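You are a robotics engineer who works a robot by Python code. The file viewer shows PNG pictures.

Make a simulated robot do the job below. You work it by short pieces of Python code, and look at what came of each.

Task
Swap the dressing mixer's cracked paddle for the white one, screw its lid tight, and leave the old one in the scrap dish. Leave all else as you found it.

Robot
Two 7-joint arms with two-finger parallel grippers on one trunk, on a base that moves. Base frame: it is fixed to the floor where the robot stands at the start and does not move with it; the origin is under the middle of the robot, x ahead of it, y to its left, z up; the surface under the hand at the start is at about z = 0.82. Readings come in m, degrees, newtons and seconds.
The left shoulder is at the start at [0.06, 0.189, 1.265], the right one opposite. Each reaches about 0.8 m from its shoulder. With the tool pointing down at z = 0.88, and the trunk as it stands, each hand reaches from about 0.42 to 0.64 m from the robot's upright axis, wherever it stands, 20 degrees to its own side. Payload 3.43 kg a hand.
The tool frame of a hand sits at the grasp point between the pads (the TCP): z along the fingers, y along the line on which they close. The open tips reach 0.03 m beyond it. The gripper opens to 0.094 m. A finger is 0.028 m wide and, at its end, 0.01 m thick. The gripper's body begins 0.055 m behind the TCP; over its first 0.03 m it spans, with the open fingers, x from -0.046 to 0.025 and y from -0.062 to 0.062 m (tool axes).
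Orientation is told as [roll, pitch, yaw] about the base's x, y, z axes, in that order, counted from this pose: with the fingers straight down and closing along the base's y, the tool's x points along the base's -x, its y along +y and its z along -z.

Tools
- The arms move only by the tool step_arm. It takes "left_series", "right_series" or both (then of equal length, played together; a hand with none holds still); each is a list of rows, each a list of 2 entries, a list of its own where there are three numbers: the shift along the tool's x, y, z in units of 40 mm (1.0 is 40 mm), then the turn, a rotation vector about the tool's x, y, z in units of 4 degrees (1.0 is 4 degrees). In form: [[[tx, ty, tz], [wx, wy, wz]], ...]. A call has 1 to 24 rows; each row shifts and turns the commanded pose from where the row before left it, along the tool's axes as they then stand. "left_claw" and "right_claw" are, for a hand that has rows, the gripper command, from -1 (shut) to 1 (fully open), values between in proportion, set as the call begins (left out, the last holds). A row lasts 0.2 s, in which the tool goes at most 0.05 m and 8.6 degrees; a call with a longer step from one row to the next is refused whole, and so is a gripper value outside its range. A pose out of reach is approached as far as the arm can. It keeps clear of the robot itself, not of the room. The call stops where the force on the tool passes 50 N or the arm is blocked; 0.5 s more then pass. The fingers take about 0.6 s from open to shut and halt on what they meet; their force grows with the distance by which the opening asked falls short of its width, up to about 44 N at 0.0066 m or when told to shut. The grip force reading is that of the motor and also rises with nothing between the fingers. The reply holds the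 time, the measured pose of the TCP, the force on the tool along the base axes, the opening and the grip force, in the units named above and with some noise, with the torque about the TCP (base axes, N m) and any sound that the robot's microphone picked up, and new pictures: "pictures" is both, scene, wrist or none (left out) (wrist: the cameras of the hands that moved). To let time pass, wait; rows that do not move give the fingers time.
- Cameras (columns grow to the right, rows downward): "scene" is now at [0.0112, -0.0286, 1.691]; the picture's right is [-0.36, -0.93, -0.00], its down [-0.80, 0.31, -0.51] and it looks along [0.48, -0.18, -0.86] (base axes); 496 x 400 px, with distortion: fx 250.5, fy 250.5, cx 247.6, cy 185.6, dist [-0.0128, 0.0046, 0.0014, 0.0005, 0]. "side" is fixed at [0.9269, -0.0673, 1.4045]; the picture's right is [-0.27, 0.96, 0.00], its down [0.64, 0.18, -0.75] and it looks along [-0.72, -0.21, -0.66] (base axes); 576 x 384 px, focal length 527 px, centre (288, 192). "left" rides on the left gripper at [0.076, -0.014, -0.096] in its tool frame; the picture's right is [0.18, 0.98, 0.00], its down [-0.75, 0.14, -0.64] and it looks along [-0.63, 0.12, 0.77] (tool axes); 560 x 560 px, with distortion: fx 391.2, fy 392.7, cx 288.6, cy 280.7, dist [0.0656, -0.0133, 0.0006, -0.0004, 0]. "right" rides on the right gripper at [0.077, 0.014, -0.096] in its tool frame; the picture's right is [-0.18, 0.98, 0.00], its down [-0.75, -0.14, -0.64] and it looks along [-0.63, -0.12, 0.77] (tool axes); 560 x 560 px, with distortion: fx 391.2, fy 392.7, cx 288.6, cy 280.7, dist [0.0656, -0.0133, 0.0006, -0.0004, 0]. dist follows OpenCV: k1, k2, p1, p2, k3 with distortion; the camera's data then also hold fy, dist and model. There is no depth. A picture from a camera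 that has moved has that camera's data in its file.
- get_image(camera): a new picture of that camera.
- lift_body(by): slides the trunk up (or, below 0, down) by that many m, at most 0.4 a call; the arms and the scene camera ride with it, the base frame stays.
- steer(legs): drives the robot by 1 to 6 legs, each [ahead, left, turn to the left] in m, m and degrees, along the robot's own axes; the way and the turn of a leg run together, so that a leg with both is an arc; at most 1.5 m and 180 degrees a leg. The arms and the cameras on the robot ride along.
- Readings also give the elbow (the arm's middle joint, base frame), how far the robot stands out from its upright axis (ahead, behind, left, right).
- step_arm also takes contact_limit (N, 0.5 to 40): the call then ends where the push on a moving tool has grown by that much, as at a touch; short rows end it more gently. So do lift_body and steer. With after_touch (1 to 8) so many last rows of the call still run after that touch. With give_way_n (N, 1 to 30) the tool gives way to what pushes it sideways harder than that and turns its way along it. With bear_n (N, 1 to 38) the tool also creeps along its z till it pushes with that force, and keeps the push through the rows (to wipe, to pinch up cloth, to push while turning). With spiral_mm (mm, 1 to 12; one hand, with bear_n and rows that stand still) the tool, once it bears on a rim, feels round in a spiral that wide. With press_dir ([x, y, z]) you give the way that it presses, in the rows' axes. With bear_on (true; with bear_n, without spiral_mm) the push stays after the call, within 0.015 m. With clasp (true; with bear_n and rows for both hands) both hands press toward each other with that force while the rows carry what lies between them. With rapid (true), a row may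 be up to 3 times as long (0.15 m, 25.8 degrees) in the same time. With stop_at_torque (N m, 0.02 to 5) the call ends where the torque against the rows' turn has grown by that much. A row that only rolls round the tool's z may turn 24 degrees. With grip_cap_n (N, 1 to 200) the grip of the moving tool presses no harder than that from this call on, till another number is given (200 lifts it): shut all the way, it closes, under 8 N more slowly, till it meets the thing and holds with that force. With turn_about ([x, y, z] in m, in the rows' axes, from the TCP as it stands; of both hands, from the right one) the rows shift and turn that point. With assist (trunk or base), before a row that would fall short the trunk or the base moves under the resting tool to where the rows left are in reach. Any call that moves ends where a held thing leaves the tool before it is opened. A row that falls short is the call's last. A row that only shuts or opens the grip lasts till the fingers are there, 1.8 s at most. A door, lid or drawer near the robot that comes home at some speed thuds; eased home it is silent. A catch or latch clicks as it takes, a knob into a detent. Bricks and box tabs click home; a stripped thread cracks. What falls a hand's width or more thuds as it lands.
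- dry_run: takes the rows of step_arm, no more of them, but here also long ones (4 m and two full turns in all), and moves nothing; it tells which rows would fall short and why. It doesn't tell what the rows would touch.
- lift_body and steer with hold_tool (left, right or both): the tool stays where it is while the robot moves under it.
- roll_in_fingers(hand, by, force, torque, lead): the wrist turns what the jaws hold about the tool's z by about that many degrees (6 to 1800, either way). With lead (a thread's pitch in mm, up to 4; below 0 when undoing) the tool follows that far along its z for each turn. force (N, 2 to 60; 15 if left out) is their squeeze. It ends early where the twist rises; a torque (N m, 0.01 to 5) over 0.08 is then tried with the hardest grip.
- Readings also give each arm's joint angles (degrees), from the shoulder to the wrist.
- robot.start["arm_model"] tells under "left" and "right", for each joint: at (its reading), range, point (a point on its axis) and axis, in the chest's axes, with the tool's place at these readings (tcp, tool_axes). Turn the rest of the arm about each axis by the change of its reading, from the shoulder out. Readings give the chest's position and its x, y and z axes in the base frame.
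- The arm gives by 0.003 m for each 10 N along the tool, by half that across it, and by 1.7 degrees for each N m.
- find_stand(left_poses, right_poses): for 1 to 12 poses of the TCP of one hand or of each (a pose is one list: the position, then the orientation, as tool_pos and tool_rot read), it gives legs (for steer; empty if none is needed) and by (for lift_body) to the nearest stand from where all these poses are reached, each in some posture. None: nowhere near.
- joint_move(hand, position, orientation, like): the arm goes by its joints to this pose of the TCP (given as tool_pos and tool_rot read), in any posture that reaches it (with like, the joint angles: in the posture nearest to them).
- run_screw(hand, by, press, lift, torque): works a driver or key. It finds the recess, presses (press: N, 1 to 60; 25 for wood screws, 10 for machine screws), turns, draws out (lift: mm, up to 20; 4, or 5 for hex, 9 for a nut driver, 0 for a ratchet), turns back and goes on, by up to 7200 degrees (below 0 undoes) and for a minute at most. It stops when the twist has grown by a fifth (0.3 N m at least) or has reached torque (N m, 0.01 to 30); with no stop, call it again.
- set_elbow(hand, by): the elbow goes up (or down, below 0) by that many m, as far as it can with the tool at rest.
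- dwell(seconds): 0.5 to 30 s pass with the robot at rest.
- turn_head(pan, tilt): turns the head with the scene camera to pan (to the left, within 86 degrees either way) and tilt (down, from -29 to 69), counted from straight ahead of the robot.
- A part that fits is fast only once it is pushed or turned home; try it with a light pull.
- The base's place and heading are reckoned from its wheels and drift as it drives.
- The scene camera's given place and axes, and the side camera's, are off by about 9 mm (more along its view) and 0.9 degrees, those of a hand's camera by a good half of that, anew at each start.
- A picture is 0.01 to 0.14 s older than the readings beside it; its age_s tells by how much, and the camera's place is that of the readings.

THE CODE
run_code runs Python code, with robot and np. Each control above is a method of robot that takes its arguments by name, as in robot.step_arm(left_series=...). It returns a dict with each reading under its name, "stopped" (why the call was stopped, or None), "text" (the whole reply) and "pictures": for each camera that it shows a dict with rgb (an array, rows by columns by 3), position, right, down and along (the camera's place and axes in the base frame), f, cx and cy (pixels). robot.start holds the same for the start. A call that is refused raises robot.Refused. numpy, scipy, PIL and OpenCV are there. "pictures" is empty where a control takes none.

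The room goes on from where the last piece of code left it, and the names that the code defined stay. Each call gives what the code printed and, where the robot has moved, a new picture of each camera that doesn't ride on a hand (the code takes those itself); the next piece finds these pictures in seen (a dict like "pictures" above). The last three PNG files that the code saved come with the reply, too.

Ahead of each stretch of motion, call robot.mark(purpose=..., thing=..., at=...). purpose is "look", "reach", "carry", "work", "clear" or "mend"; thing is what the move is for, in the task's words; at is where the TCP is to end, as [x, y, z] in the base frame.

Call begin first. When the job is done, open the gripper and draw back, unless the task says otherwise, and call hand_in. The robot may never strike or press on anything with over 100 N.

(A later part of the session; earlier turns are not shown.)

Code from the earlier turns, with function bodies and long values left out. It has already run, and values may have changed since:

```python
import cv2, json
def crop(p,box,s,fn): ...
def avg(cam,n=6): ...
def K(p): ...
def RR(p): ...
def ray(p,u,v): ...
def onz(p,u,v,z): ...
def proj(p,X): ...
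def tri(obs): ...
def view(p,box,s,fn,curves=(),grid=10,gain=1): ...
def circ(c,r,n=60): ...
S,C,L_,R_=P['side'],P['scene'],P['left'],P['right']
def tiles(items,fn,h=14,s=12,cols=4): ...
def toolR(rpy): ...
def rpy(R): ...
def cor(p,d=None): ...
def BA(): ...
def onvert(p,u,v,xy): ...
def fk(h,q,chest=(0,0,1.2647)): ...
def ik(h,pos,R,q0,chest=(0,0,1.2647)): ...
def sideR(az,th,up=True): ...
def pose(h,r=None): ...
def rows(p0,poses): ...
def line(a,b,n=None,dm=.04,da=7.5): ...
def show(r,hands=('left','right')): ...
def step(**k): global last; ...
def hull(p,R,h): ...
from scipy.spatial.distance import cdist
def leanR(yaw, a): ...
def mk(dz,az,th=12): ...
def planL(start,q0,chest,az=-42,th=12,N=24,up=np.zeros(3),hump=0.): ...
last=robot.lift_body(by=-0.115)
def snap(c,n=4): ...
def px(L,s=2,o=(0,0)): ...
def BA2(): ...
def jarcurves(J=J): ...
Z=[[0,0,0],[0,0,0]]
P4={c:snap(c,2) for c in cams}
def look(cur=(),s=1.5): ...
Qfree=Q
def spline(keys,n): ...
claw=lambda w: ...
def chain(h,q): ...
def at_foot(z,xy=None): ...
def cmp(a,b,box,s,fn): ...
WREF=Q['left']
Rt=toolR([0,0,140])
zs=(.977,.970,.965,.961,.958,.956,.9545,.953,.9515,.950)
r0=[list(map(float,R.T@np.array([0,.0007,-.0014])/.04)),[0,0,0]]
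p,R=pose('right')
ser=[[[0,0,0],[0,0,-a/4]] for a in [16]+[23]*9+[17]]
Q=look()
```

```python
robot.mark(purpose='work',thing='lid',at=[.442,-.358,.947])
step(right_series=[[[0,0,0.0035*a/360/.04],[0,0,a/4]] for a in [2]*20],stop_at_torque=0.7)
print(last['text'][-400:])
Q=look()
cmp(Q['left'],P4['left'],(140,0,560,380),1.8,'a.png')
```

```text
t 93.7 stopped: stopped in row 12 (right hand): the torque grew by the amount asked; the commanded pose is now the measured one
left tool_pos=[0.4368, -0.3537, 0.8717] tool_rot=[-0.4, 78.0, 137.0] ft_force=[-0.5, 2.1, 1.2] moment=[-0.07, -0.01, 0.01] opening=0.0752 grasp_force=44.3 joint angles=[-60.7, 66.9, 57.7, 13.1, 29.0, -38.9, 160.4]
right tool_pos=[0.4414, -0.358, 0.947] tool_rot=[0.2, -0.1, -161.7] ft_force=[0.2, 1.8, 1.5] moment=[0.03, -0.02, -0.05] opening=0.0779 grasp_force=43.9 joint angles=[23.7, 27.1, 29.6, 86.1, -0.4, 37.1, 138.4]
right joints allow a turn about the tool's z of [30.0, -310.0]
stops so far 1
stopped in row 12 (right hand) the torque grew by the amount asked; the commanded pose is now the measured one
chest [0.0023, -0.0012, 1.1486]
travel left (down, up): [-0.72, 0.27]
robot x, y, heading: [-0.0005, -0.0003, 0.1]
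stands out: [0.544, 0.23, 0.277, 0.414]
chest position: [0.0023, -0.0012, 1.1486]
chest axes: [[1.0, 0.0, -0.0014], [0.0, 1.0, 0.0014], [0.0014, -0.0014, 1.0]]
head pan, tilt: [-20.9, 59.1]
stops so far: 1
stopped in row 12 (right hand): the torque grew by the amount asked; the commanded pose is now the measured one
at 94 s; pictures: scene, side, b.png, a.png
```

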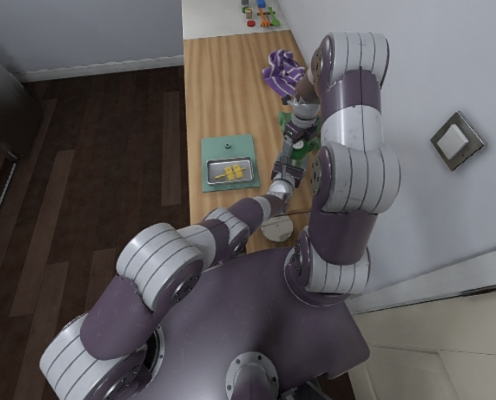

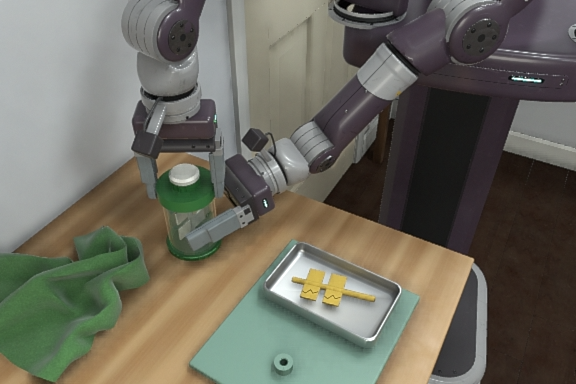

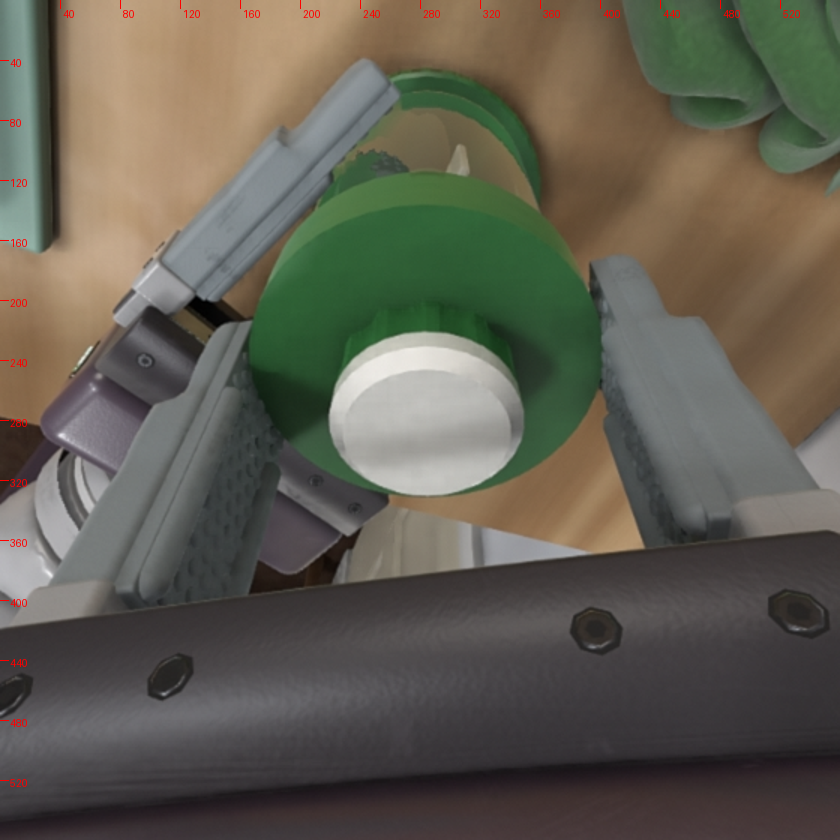

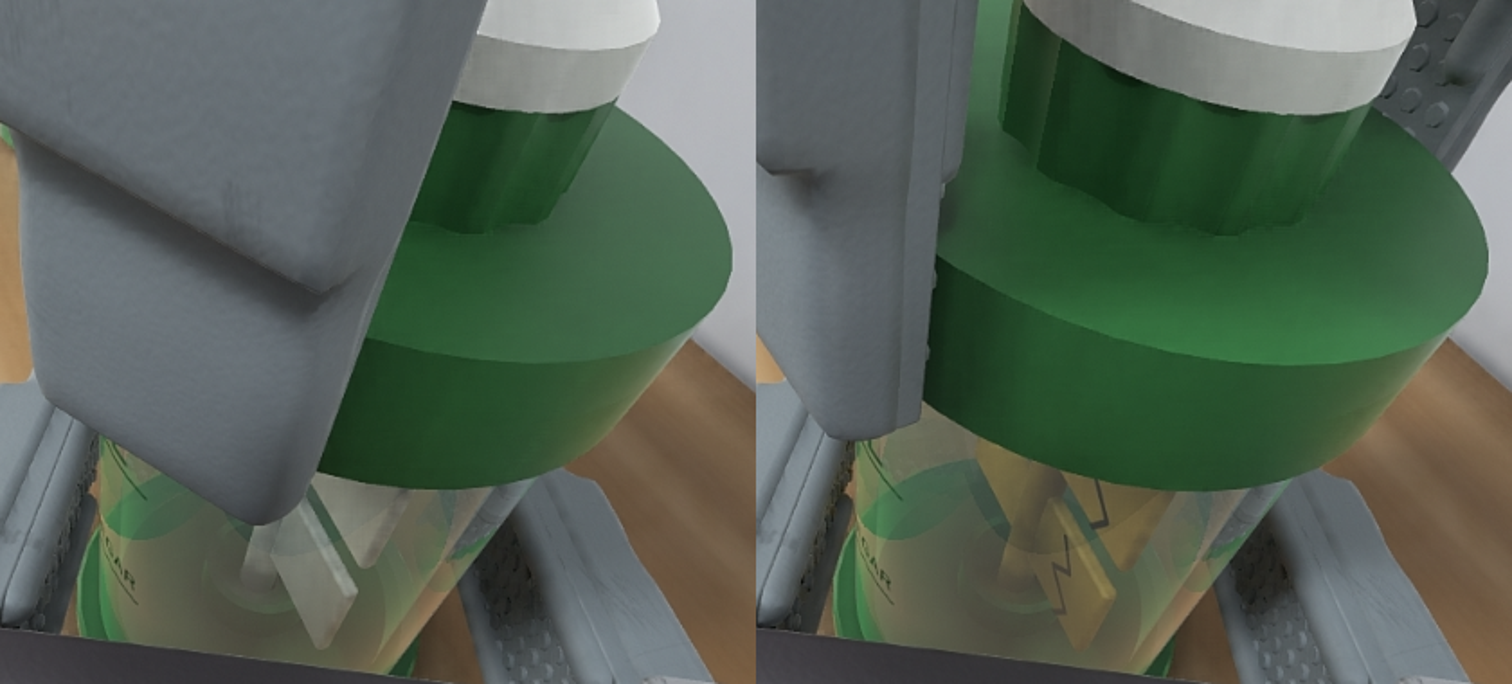

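```python
N_=snap('left',6)
def edge(p,u,v0,v1,w=6):
    a=p['rgb'][v0:v1,u-w:u+w].astype(float).mean(1); g=np.linalg.norm(np.diff(a,axis=0),axis=1); i=g.argmax(); s=slice(max(i-1,0),i+2)
    return round(v0+.5+(np.arange(len(g))[s]*g[s]).sum()/g[s].sum(),2)
for n,u,v0,v1 in [('lid top',435,185,215),('lid bottom',385,255,280),('knob',435,40,75),('jar foot',270,250,262)]:
    print(n,edge(N_,u,v0,v1),edge(P4['left'],u,v0,v1))
def shift(a,b,box):
    x0,y0,x1,y1=box; f=lambda p:cv2.cvtColor(p['rgb'][y0:y1,x0:x1],cv2.COLOR_RGB2GRAY).astype(np.float32)
    return cv2.findTransformECC(f(a),f(b),np.eye(2,3,dtype=np.float32),cv2.MOTION_TRANSLATION)[1][:,2]
print('print on jar',shift(N_,P4['left'],(195,305,225,340)),'body',shift(N_,P4['left'],(190,380,230,420)))
cmp(N_,P4['left'],(370,0,520,140),5,'a.png')
```

```text
lid top 201.25 202.46
lid bottom 271.49 272.55
knob 61.91 63.08
jar foot 252.51 260.05
print on jar [-0.0136  0.0694] body [ 0.0206 -0.0425]
at 94 s; pictures: a.png
```

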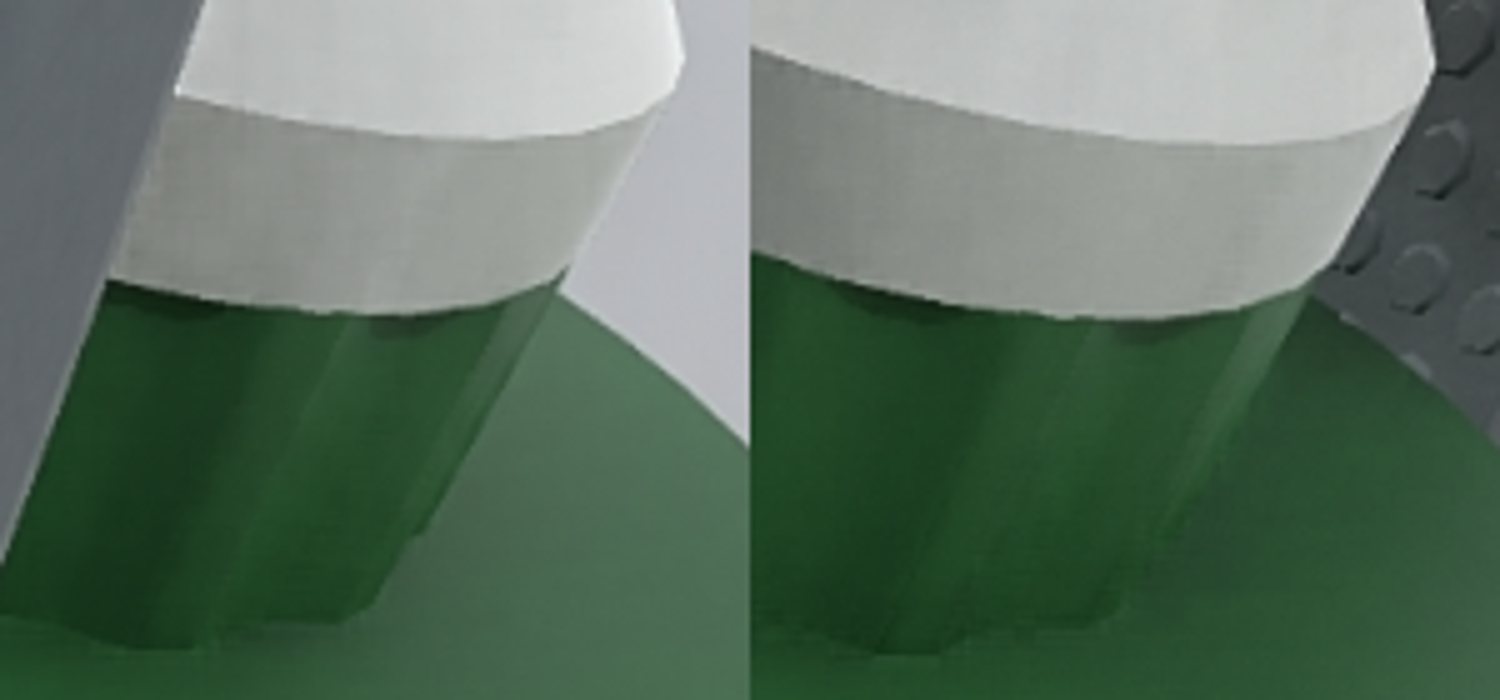

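```python
print('paddle vs before lid',shift(N_,WREF,(300,315,345,365)))
robot.mark(purpose='work',thing='lid',at=[.4415,-.358,.947])
y0=last['right_tool_rot'][2]; zl=pose('left')[1][:,2]; a0=np.degrees(np.arctan2(zl[1],zl[0]))
step(right_series=[[[0,0,0.0035*a/360/.04],[0,0,a/4]] for a in [1.5]*16],stop_at_torque=1.5)
zl=pose('left')[1][:,2]; a1=np.degrees(np.arctan2(zl[1],zl[0]))
print('lid turned',y0-last['right_tool_rot'][2],'jar turned',a0-a1)
print(last['text'][-300:])
Q=look(); N2=Q['left']
for n,u,v0,v1 in [('lid top',435,185,215),('lid bottom',385,255,280),('knob',435,40,75)]:
    print(n,edge(N2,u,v0,v1),edge(N_,u,v0,v1),edge(P4['left'],u,v0,v1))
print('print on jar',shift(N2,P4['left'],(195,305,225,340)))
cmp(N2,N_,(140,0,560,380),1.8,'a.png')
```

```text
paddle vs before lid [-0.2806 -0.4116]
t 98.8 stopped: stopped in row 14 (right hand): the torque grew by the amount asked; the commanded pose is now the measured one
left tool_pos=[0.4315, -0.3524, 0.8712] tool_rot=[0.9, 77.9, 135.8] ft_force=[-0.3, 0.9, 0.7] moment=[0.01, 0.03, -0.05] opening=0.0725 grasp_force=42.9 joint angles=[-59.9, 65.1, 60.6, 12.4, 23.5, -38.1, 164.4]
right tool_pos=[0.4422, -0.3604, 0.9469] tool_rot=[1.1, 0.0, -178.5] ft_force=[0.2, -1.1, 0.1] moment=[0.0, 0.0, 0.03] opening=0.0778 grasp_force=42.7 joint angles=[23.5, 27.0, 29.6, 86.0, -1.6, 36.7, 156.4]
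right joints allow a turn about the tool's z of [10.0, -320.0]
stops so far 1
stopped in row 14 (right hand) the torque grew by the amount asked; the commanded pose is now the measured one
chest [0.0023, -0.0017, 1.1486]
lid turned 16.80000000000001 jar turned 2.5293818652150293
, 0.276, 0.414]
chest position: [0.0023, -0.0017, 1.1486]
chest axes: [[1.0, 0.0001, -0.0014], [-0.0001, 1.0, 0.0018], [0.0014, -0.0018, 1.0]]
head pan, tilt: [-20.9, 59.1]
stops so far: 1
stopped in row 14 (right hand): the torque grew by the amount asked; the commanded pose is now the measured one
lid top 186.45 201.25 202.46
lid bottom 256.32 271.49 272.55
knob 52.43 61.91 63.08
print on jar [-13.8834 -17.4906]
at 99 s; pictures: scene, side, b.png, a.png
```

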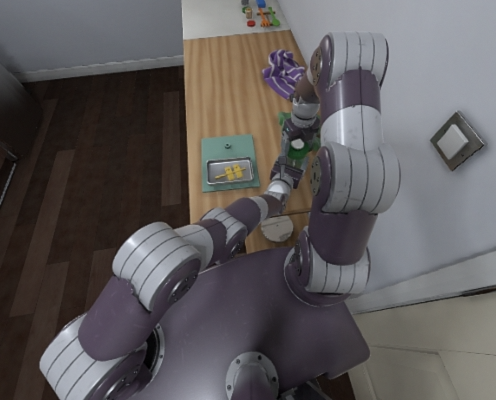

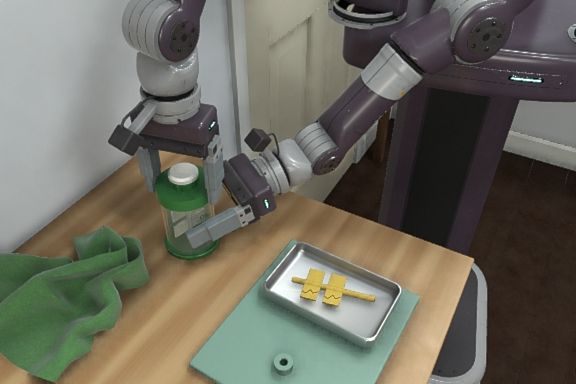

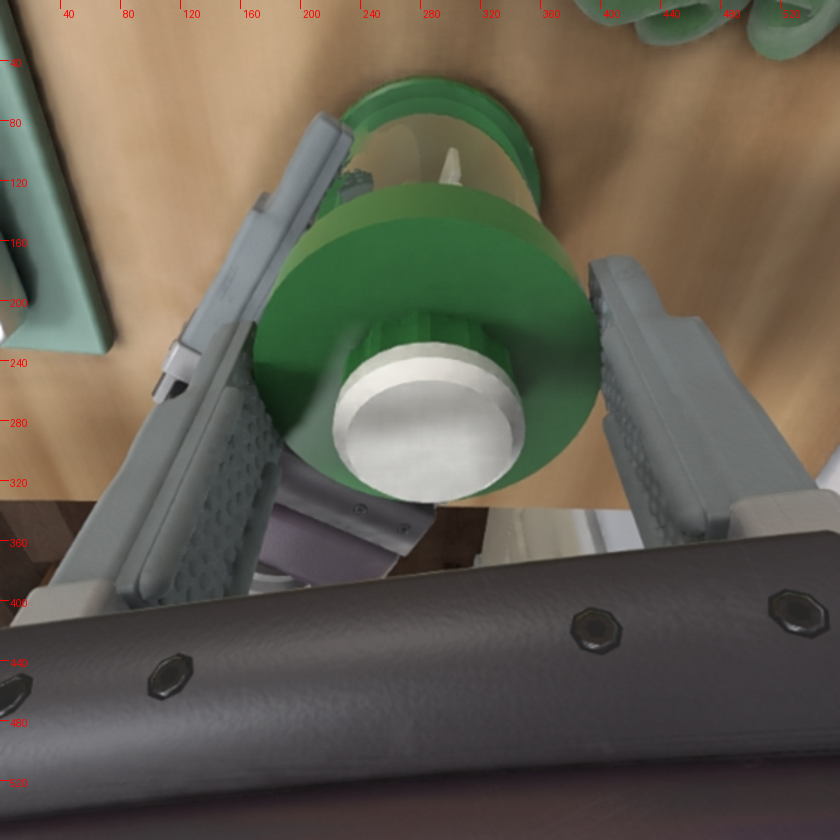

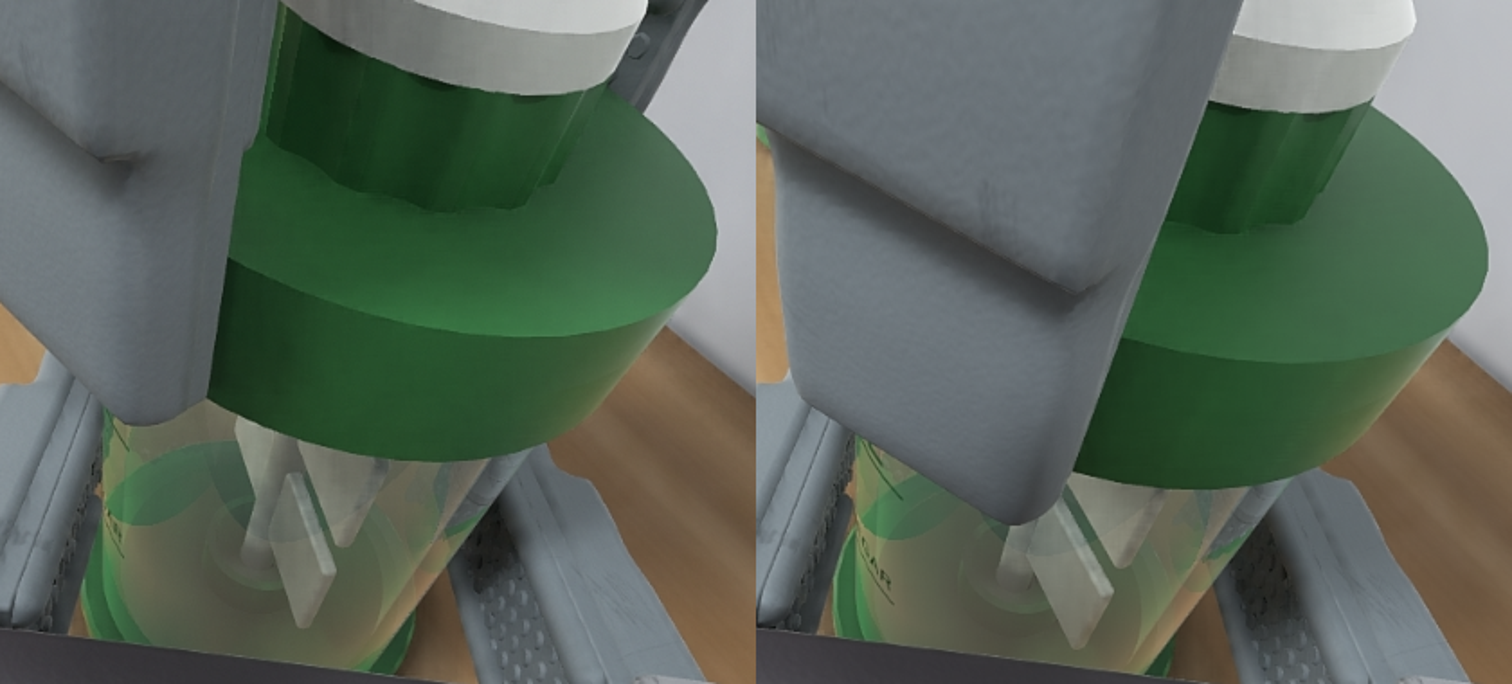

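```python
# how far the jar has turned: near lower blade's top corner and the end of the lower printed line, against the socket
def ang(p,uv,z,sock):
    q=cor(p); c=onz(q,*sock,.839); a=onz(q,*uv,z)-c; return c[:2],np.linalg.norm(a[:2]).round(4),np.degrees(np.arctan2(a[1],a[0])).round(1)
f=lambda x,y:(x/1.8-.5+140,y/1.8-.5)
print(ang(N2,f(329,568),.870,f(254,548)),ang(N_,f(1106-756,591),.870,f(1022-756,568)))
print(ang(N2,f(124,557),.845,f(254,548)),ang(P4['left'],f(894-756,604),.845,f(1022-756,568)))
pl,Rl=pose('left'); pr,Rr=pose('right')
PLb=[(pl,Rl)]*2+line((pl,Rl),(pl-.075*Rl[:,2]+[0,0,.02],Rl),5)
PRb=[(pr,Rr)]*2+line((pr,Rr),(pr+[0,0,.09],Rr),5)
rl,rr=rows((pl,Rl),PLb),rows((pr,Rr),PRb)
print(robot.dry_run(left_series=rl,right_series=rr)['text'])
PL2=[(pl,Rl)]*2+spline([(pl,Rl),(pl-.06*Rl[:,2]+[0,0,.015],Rl),(pl-.09*Rl[:,2]+[0.0,.03,.035],sideR(-41,14)),(pl-.10*Rl[:,2]+[0.0,.07,.05],sideR(-37,16))],7)
PR2=[(pr,Rr)]*2+spline([(pr,Rr),(pr+[0,0,.06],Rr),(pr+[-.01,0,.115],Rr)],7)
rl2,rr2=rows((pl,Rl),PL2),rows((pr,Rr),PR2)
print(robot.dry_run(left_series=rl2,right_series=rr2)['text'])
Jc=np.array([.4405,-.3603])
for a,b in zip(PL2[1:],PR2[1:]):
    F=a[0]+np.array([[x,y,z] for x in(-.014,.014) for y in(-.047,.047) for z in np.linspace(-.05,.03,17)])@a[1].T
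    print(a[0],np.linalg.norm(F[:,:2]-Jc,axis=1).min().round(4),cdist(hull(*a,'left'),hull(*b,'right')).min().round(3))
```

```text
(array([ 0.4416, -0.3583]), np.float64(0.0253), np.float64(156.4)) (array([ 0.4395, -0.3558]), np.float64(0.0248), np.float64(161.1))
(array([ 0.4416, -0.3583]), np.float64(0.03), np.float64(66.0)) (array([ 0.4407, -0.3568]), np.float64(0.0309), np.float64(80.7))
every row is in reach
every row is in reach
[ 0.4315 -0.3524  0.8712] 0.0462 0.02
[ 0.4128 -0.3377  0.8818] 0.0435 0.033
[ 0.3973 -0.3211  0.8926] 0.0512 0.05
[ 0.3855 -0.3028  0.9034] 0.0647 0.059
[ 0.376  -0.282   0.9147] 0.0757 0.075
[ 0.3694 -0.2599  0.9251] 0.0888 0.094
[ 0.365  -0.2371  0.9341] 0.1036 0.1
[ 0.3625 -0.2131  0.9422] 0.1205 0.107
at 99 s; pictures: scene, side
```

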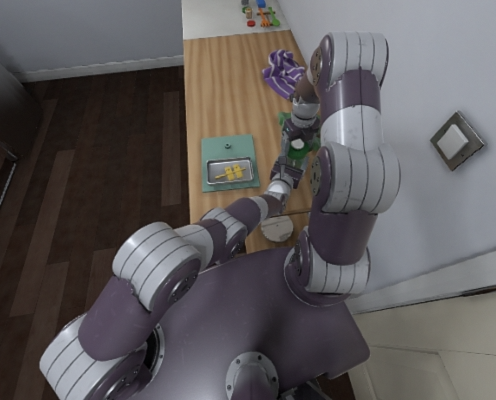

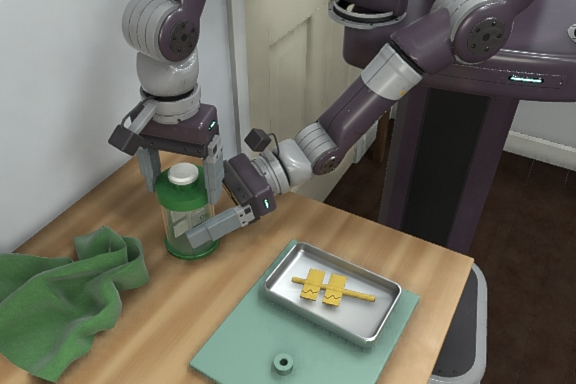

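```python
robot.mark(purpose='clear',thing='dressing mixer',at=[float(v) for v in PR2[-1][0]])
step(left_series=[Z]+rl2,right_series=[Z]+rr2,left_claw=1,right_claw=1)
Q=look()
cmp(Q['side'],S,(130,140,430,384),3,'c.png')
```

```text
t 101.5 stopped: None
left tool_pos=[0.3646, -0.2127, 0.9423] tool_rot=[-0.1, 74.1, 142.7] ft_force=[0.5, -0.2, -0.7] moment=[-0.01, -0.01, 0.0] opening=0.0941 grasp_force=0.1 joint angles=[-62.6, 14.8, 86.0, 58.8, 29.8, -55.9, 169.6]
right tool_pos=[0.4319, -0.3603, 1.0623] tool_rot=[1.1, 0.1, -178.5] ft_force=[-0.4, 0.8, 0.1] moment=[-0.01, -0.02, 0.04] opening=0.0939 grasp_force=0.1 joint angles=[24.2, 8.3, 38.9, 76.9, -1.1, 55.4, 155.0]
left joints allow a turn about the tool's z of [350.0, 0.0]
right joints allow a turn about the tool's z of [10.0, -320.0]
stops so far 1
chest [0.0001, -0.0002, 1.151]
at 101 s; pictures: scene, side, a.png, b.png, c.png
```

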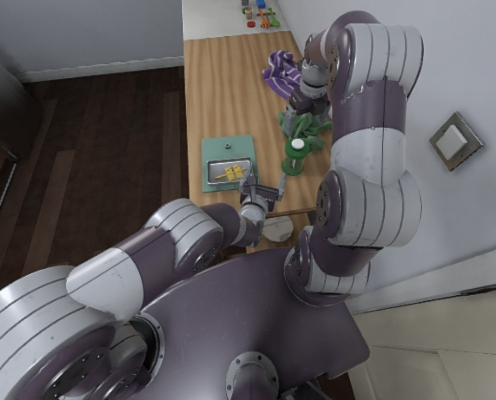

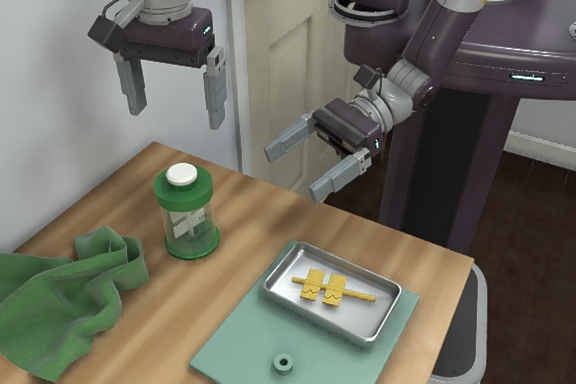

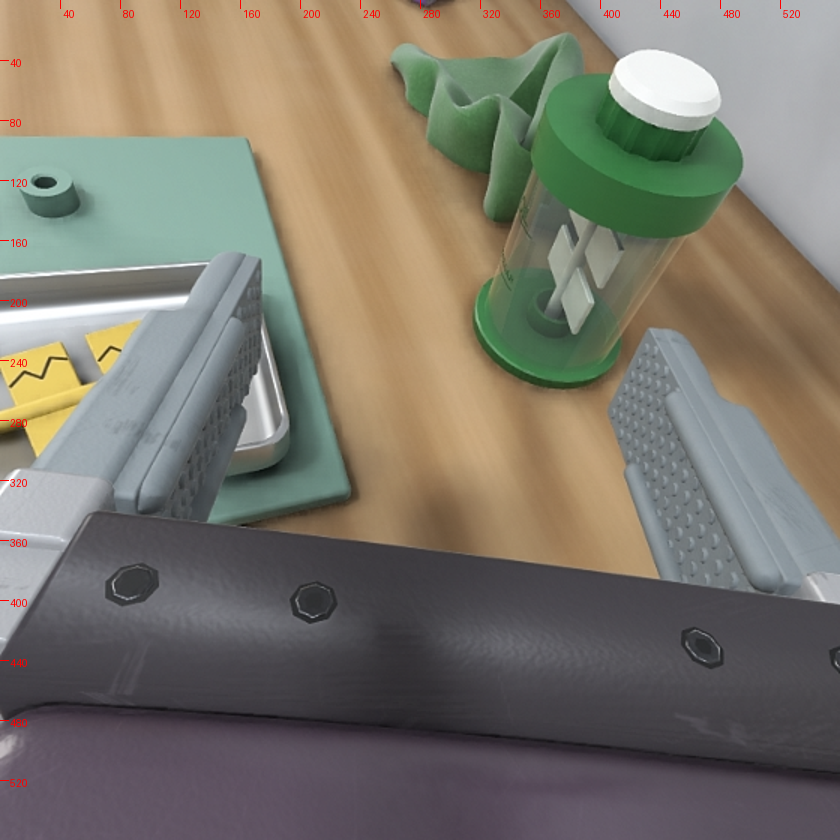

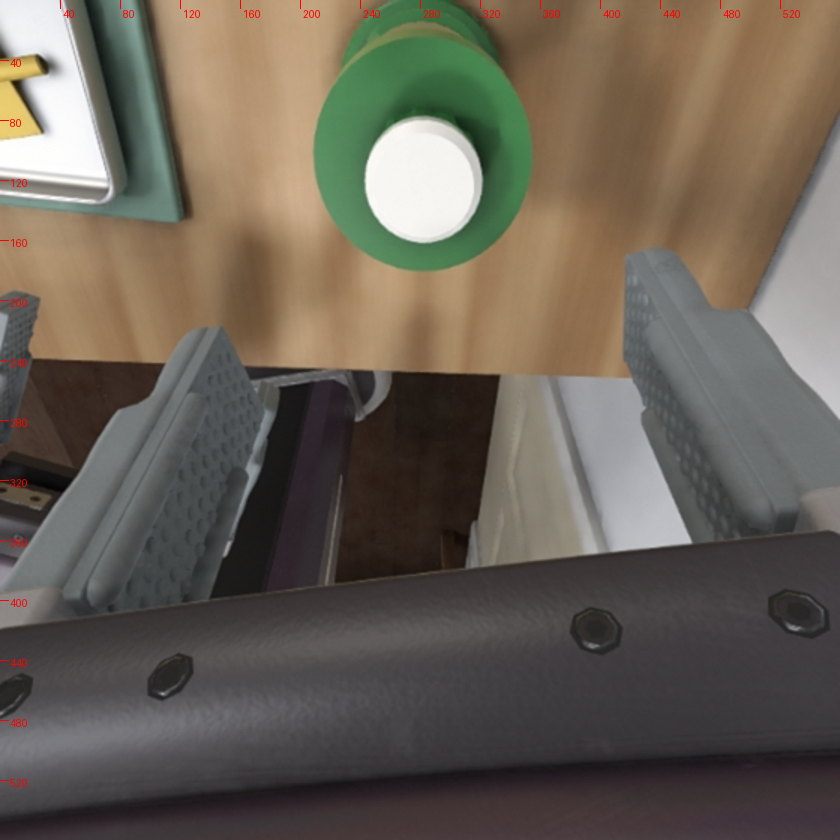

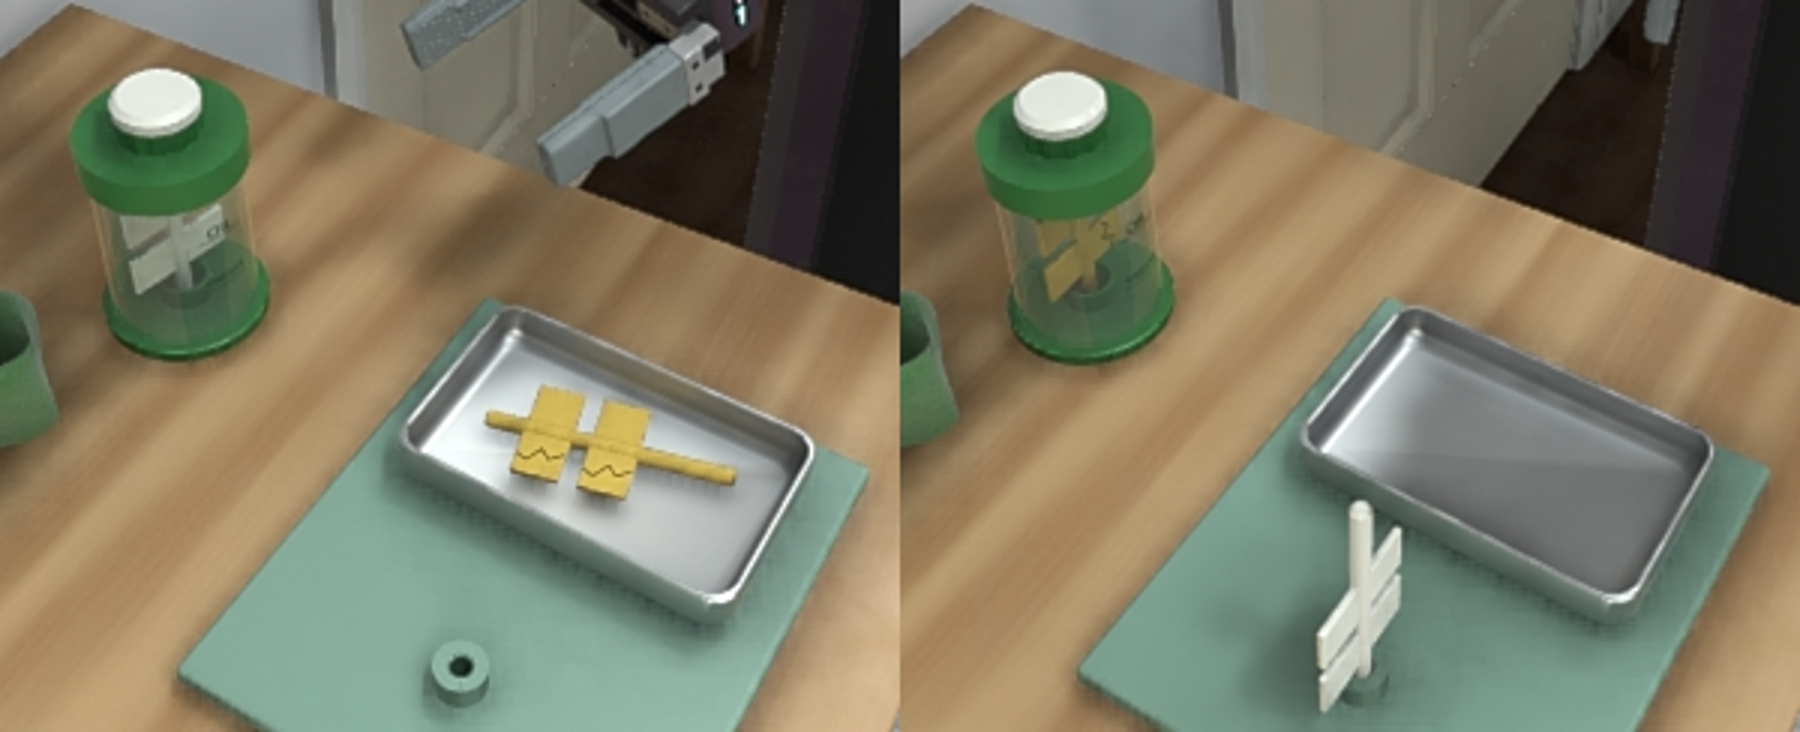

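Request:
hand_in()

```text
Handed in.
```

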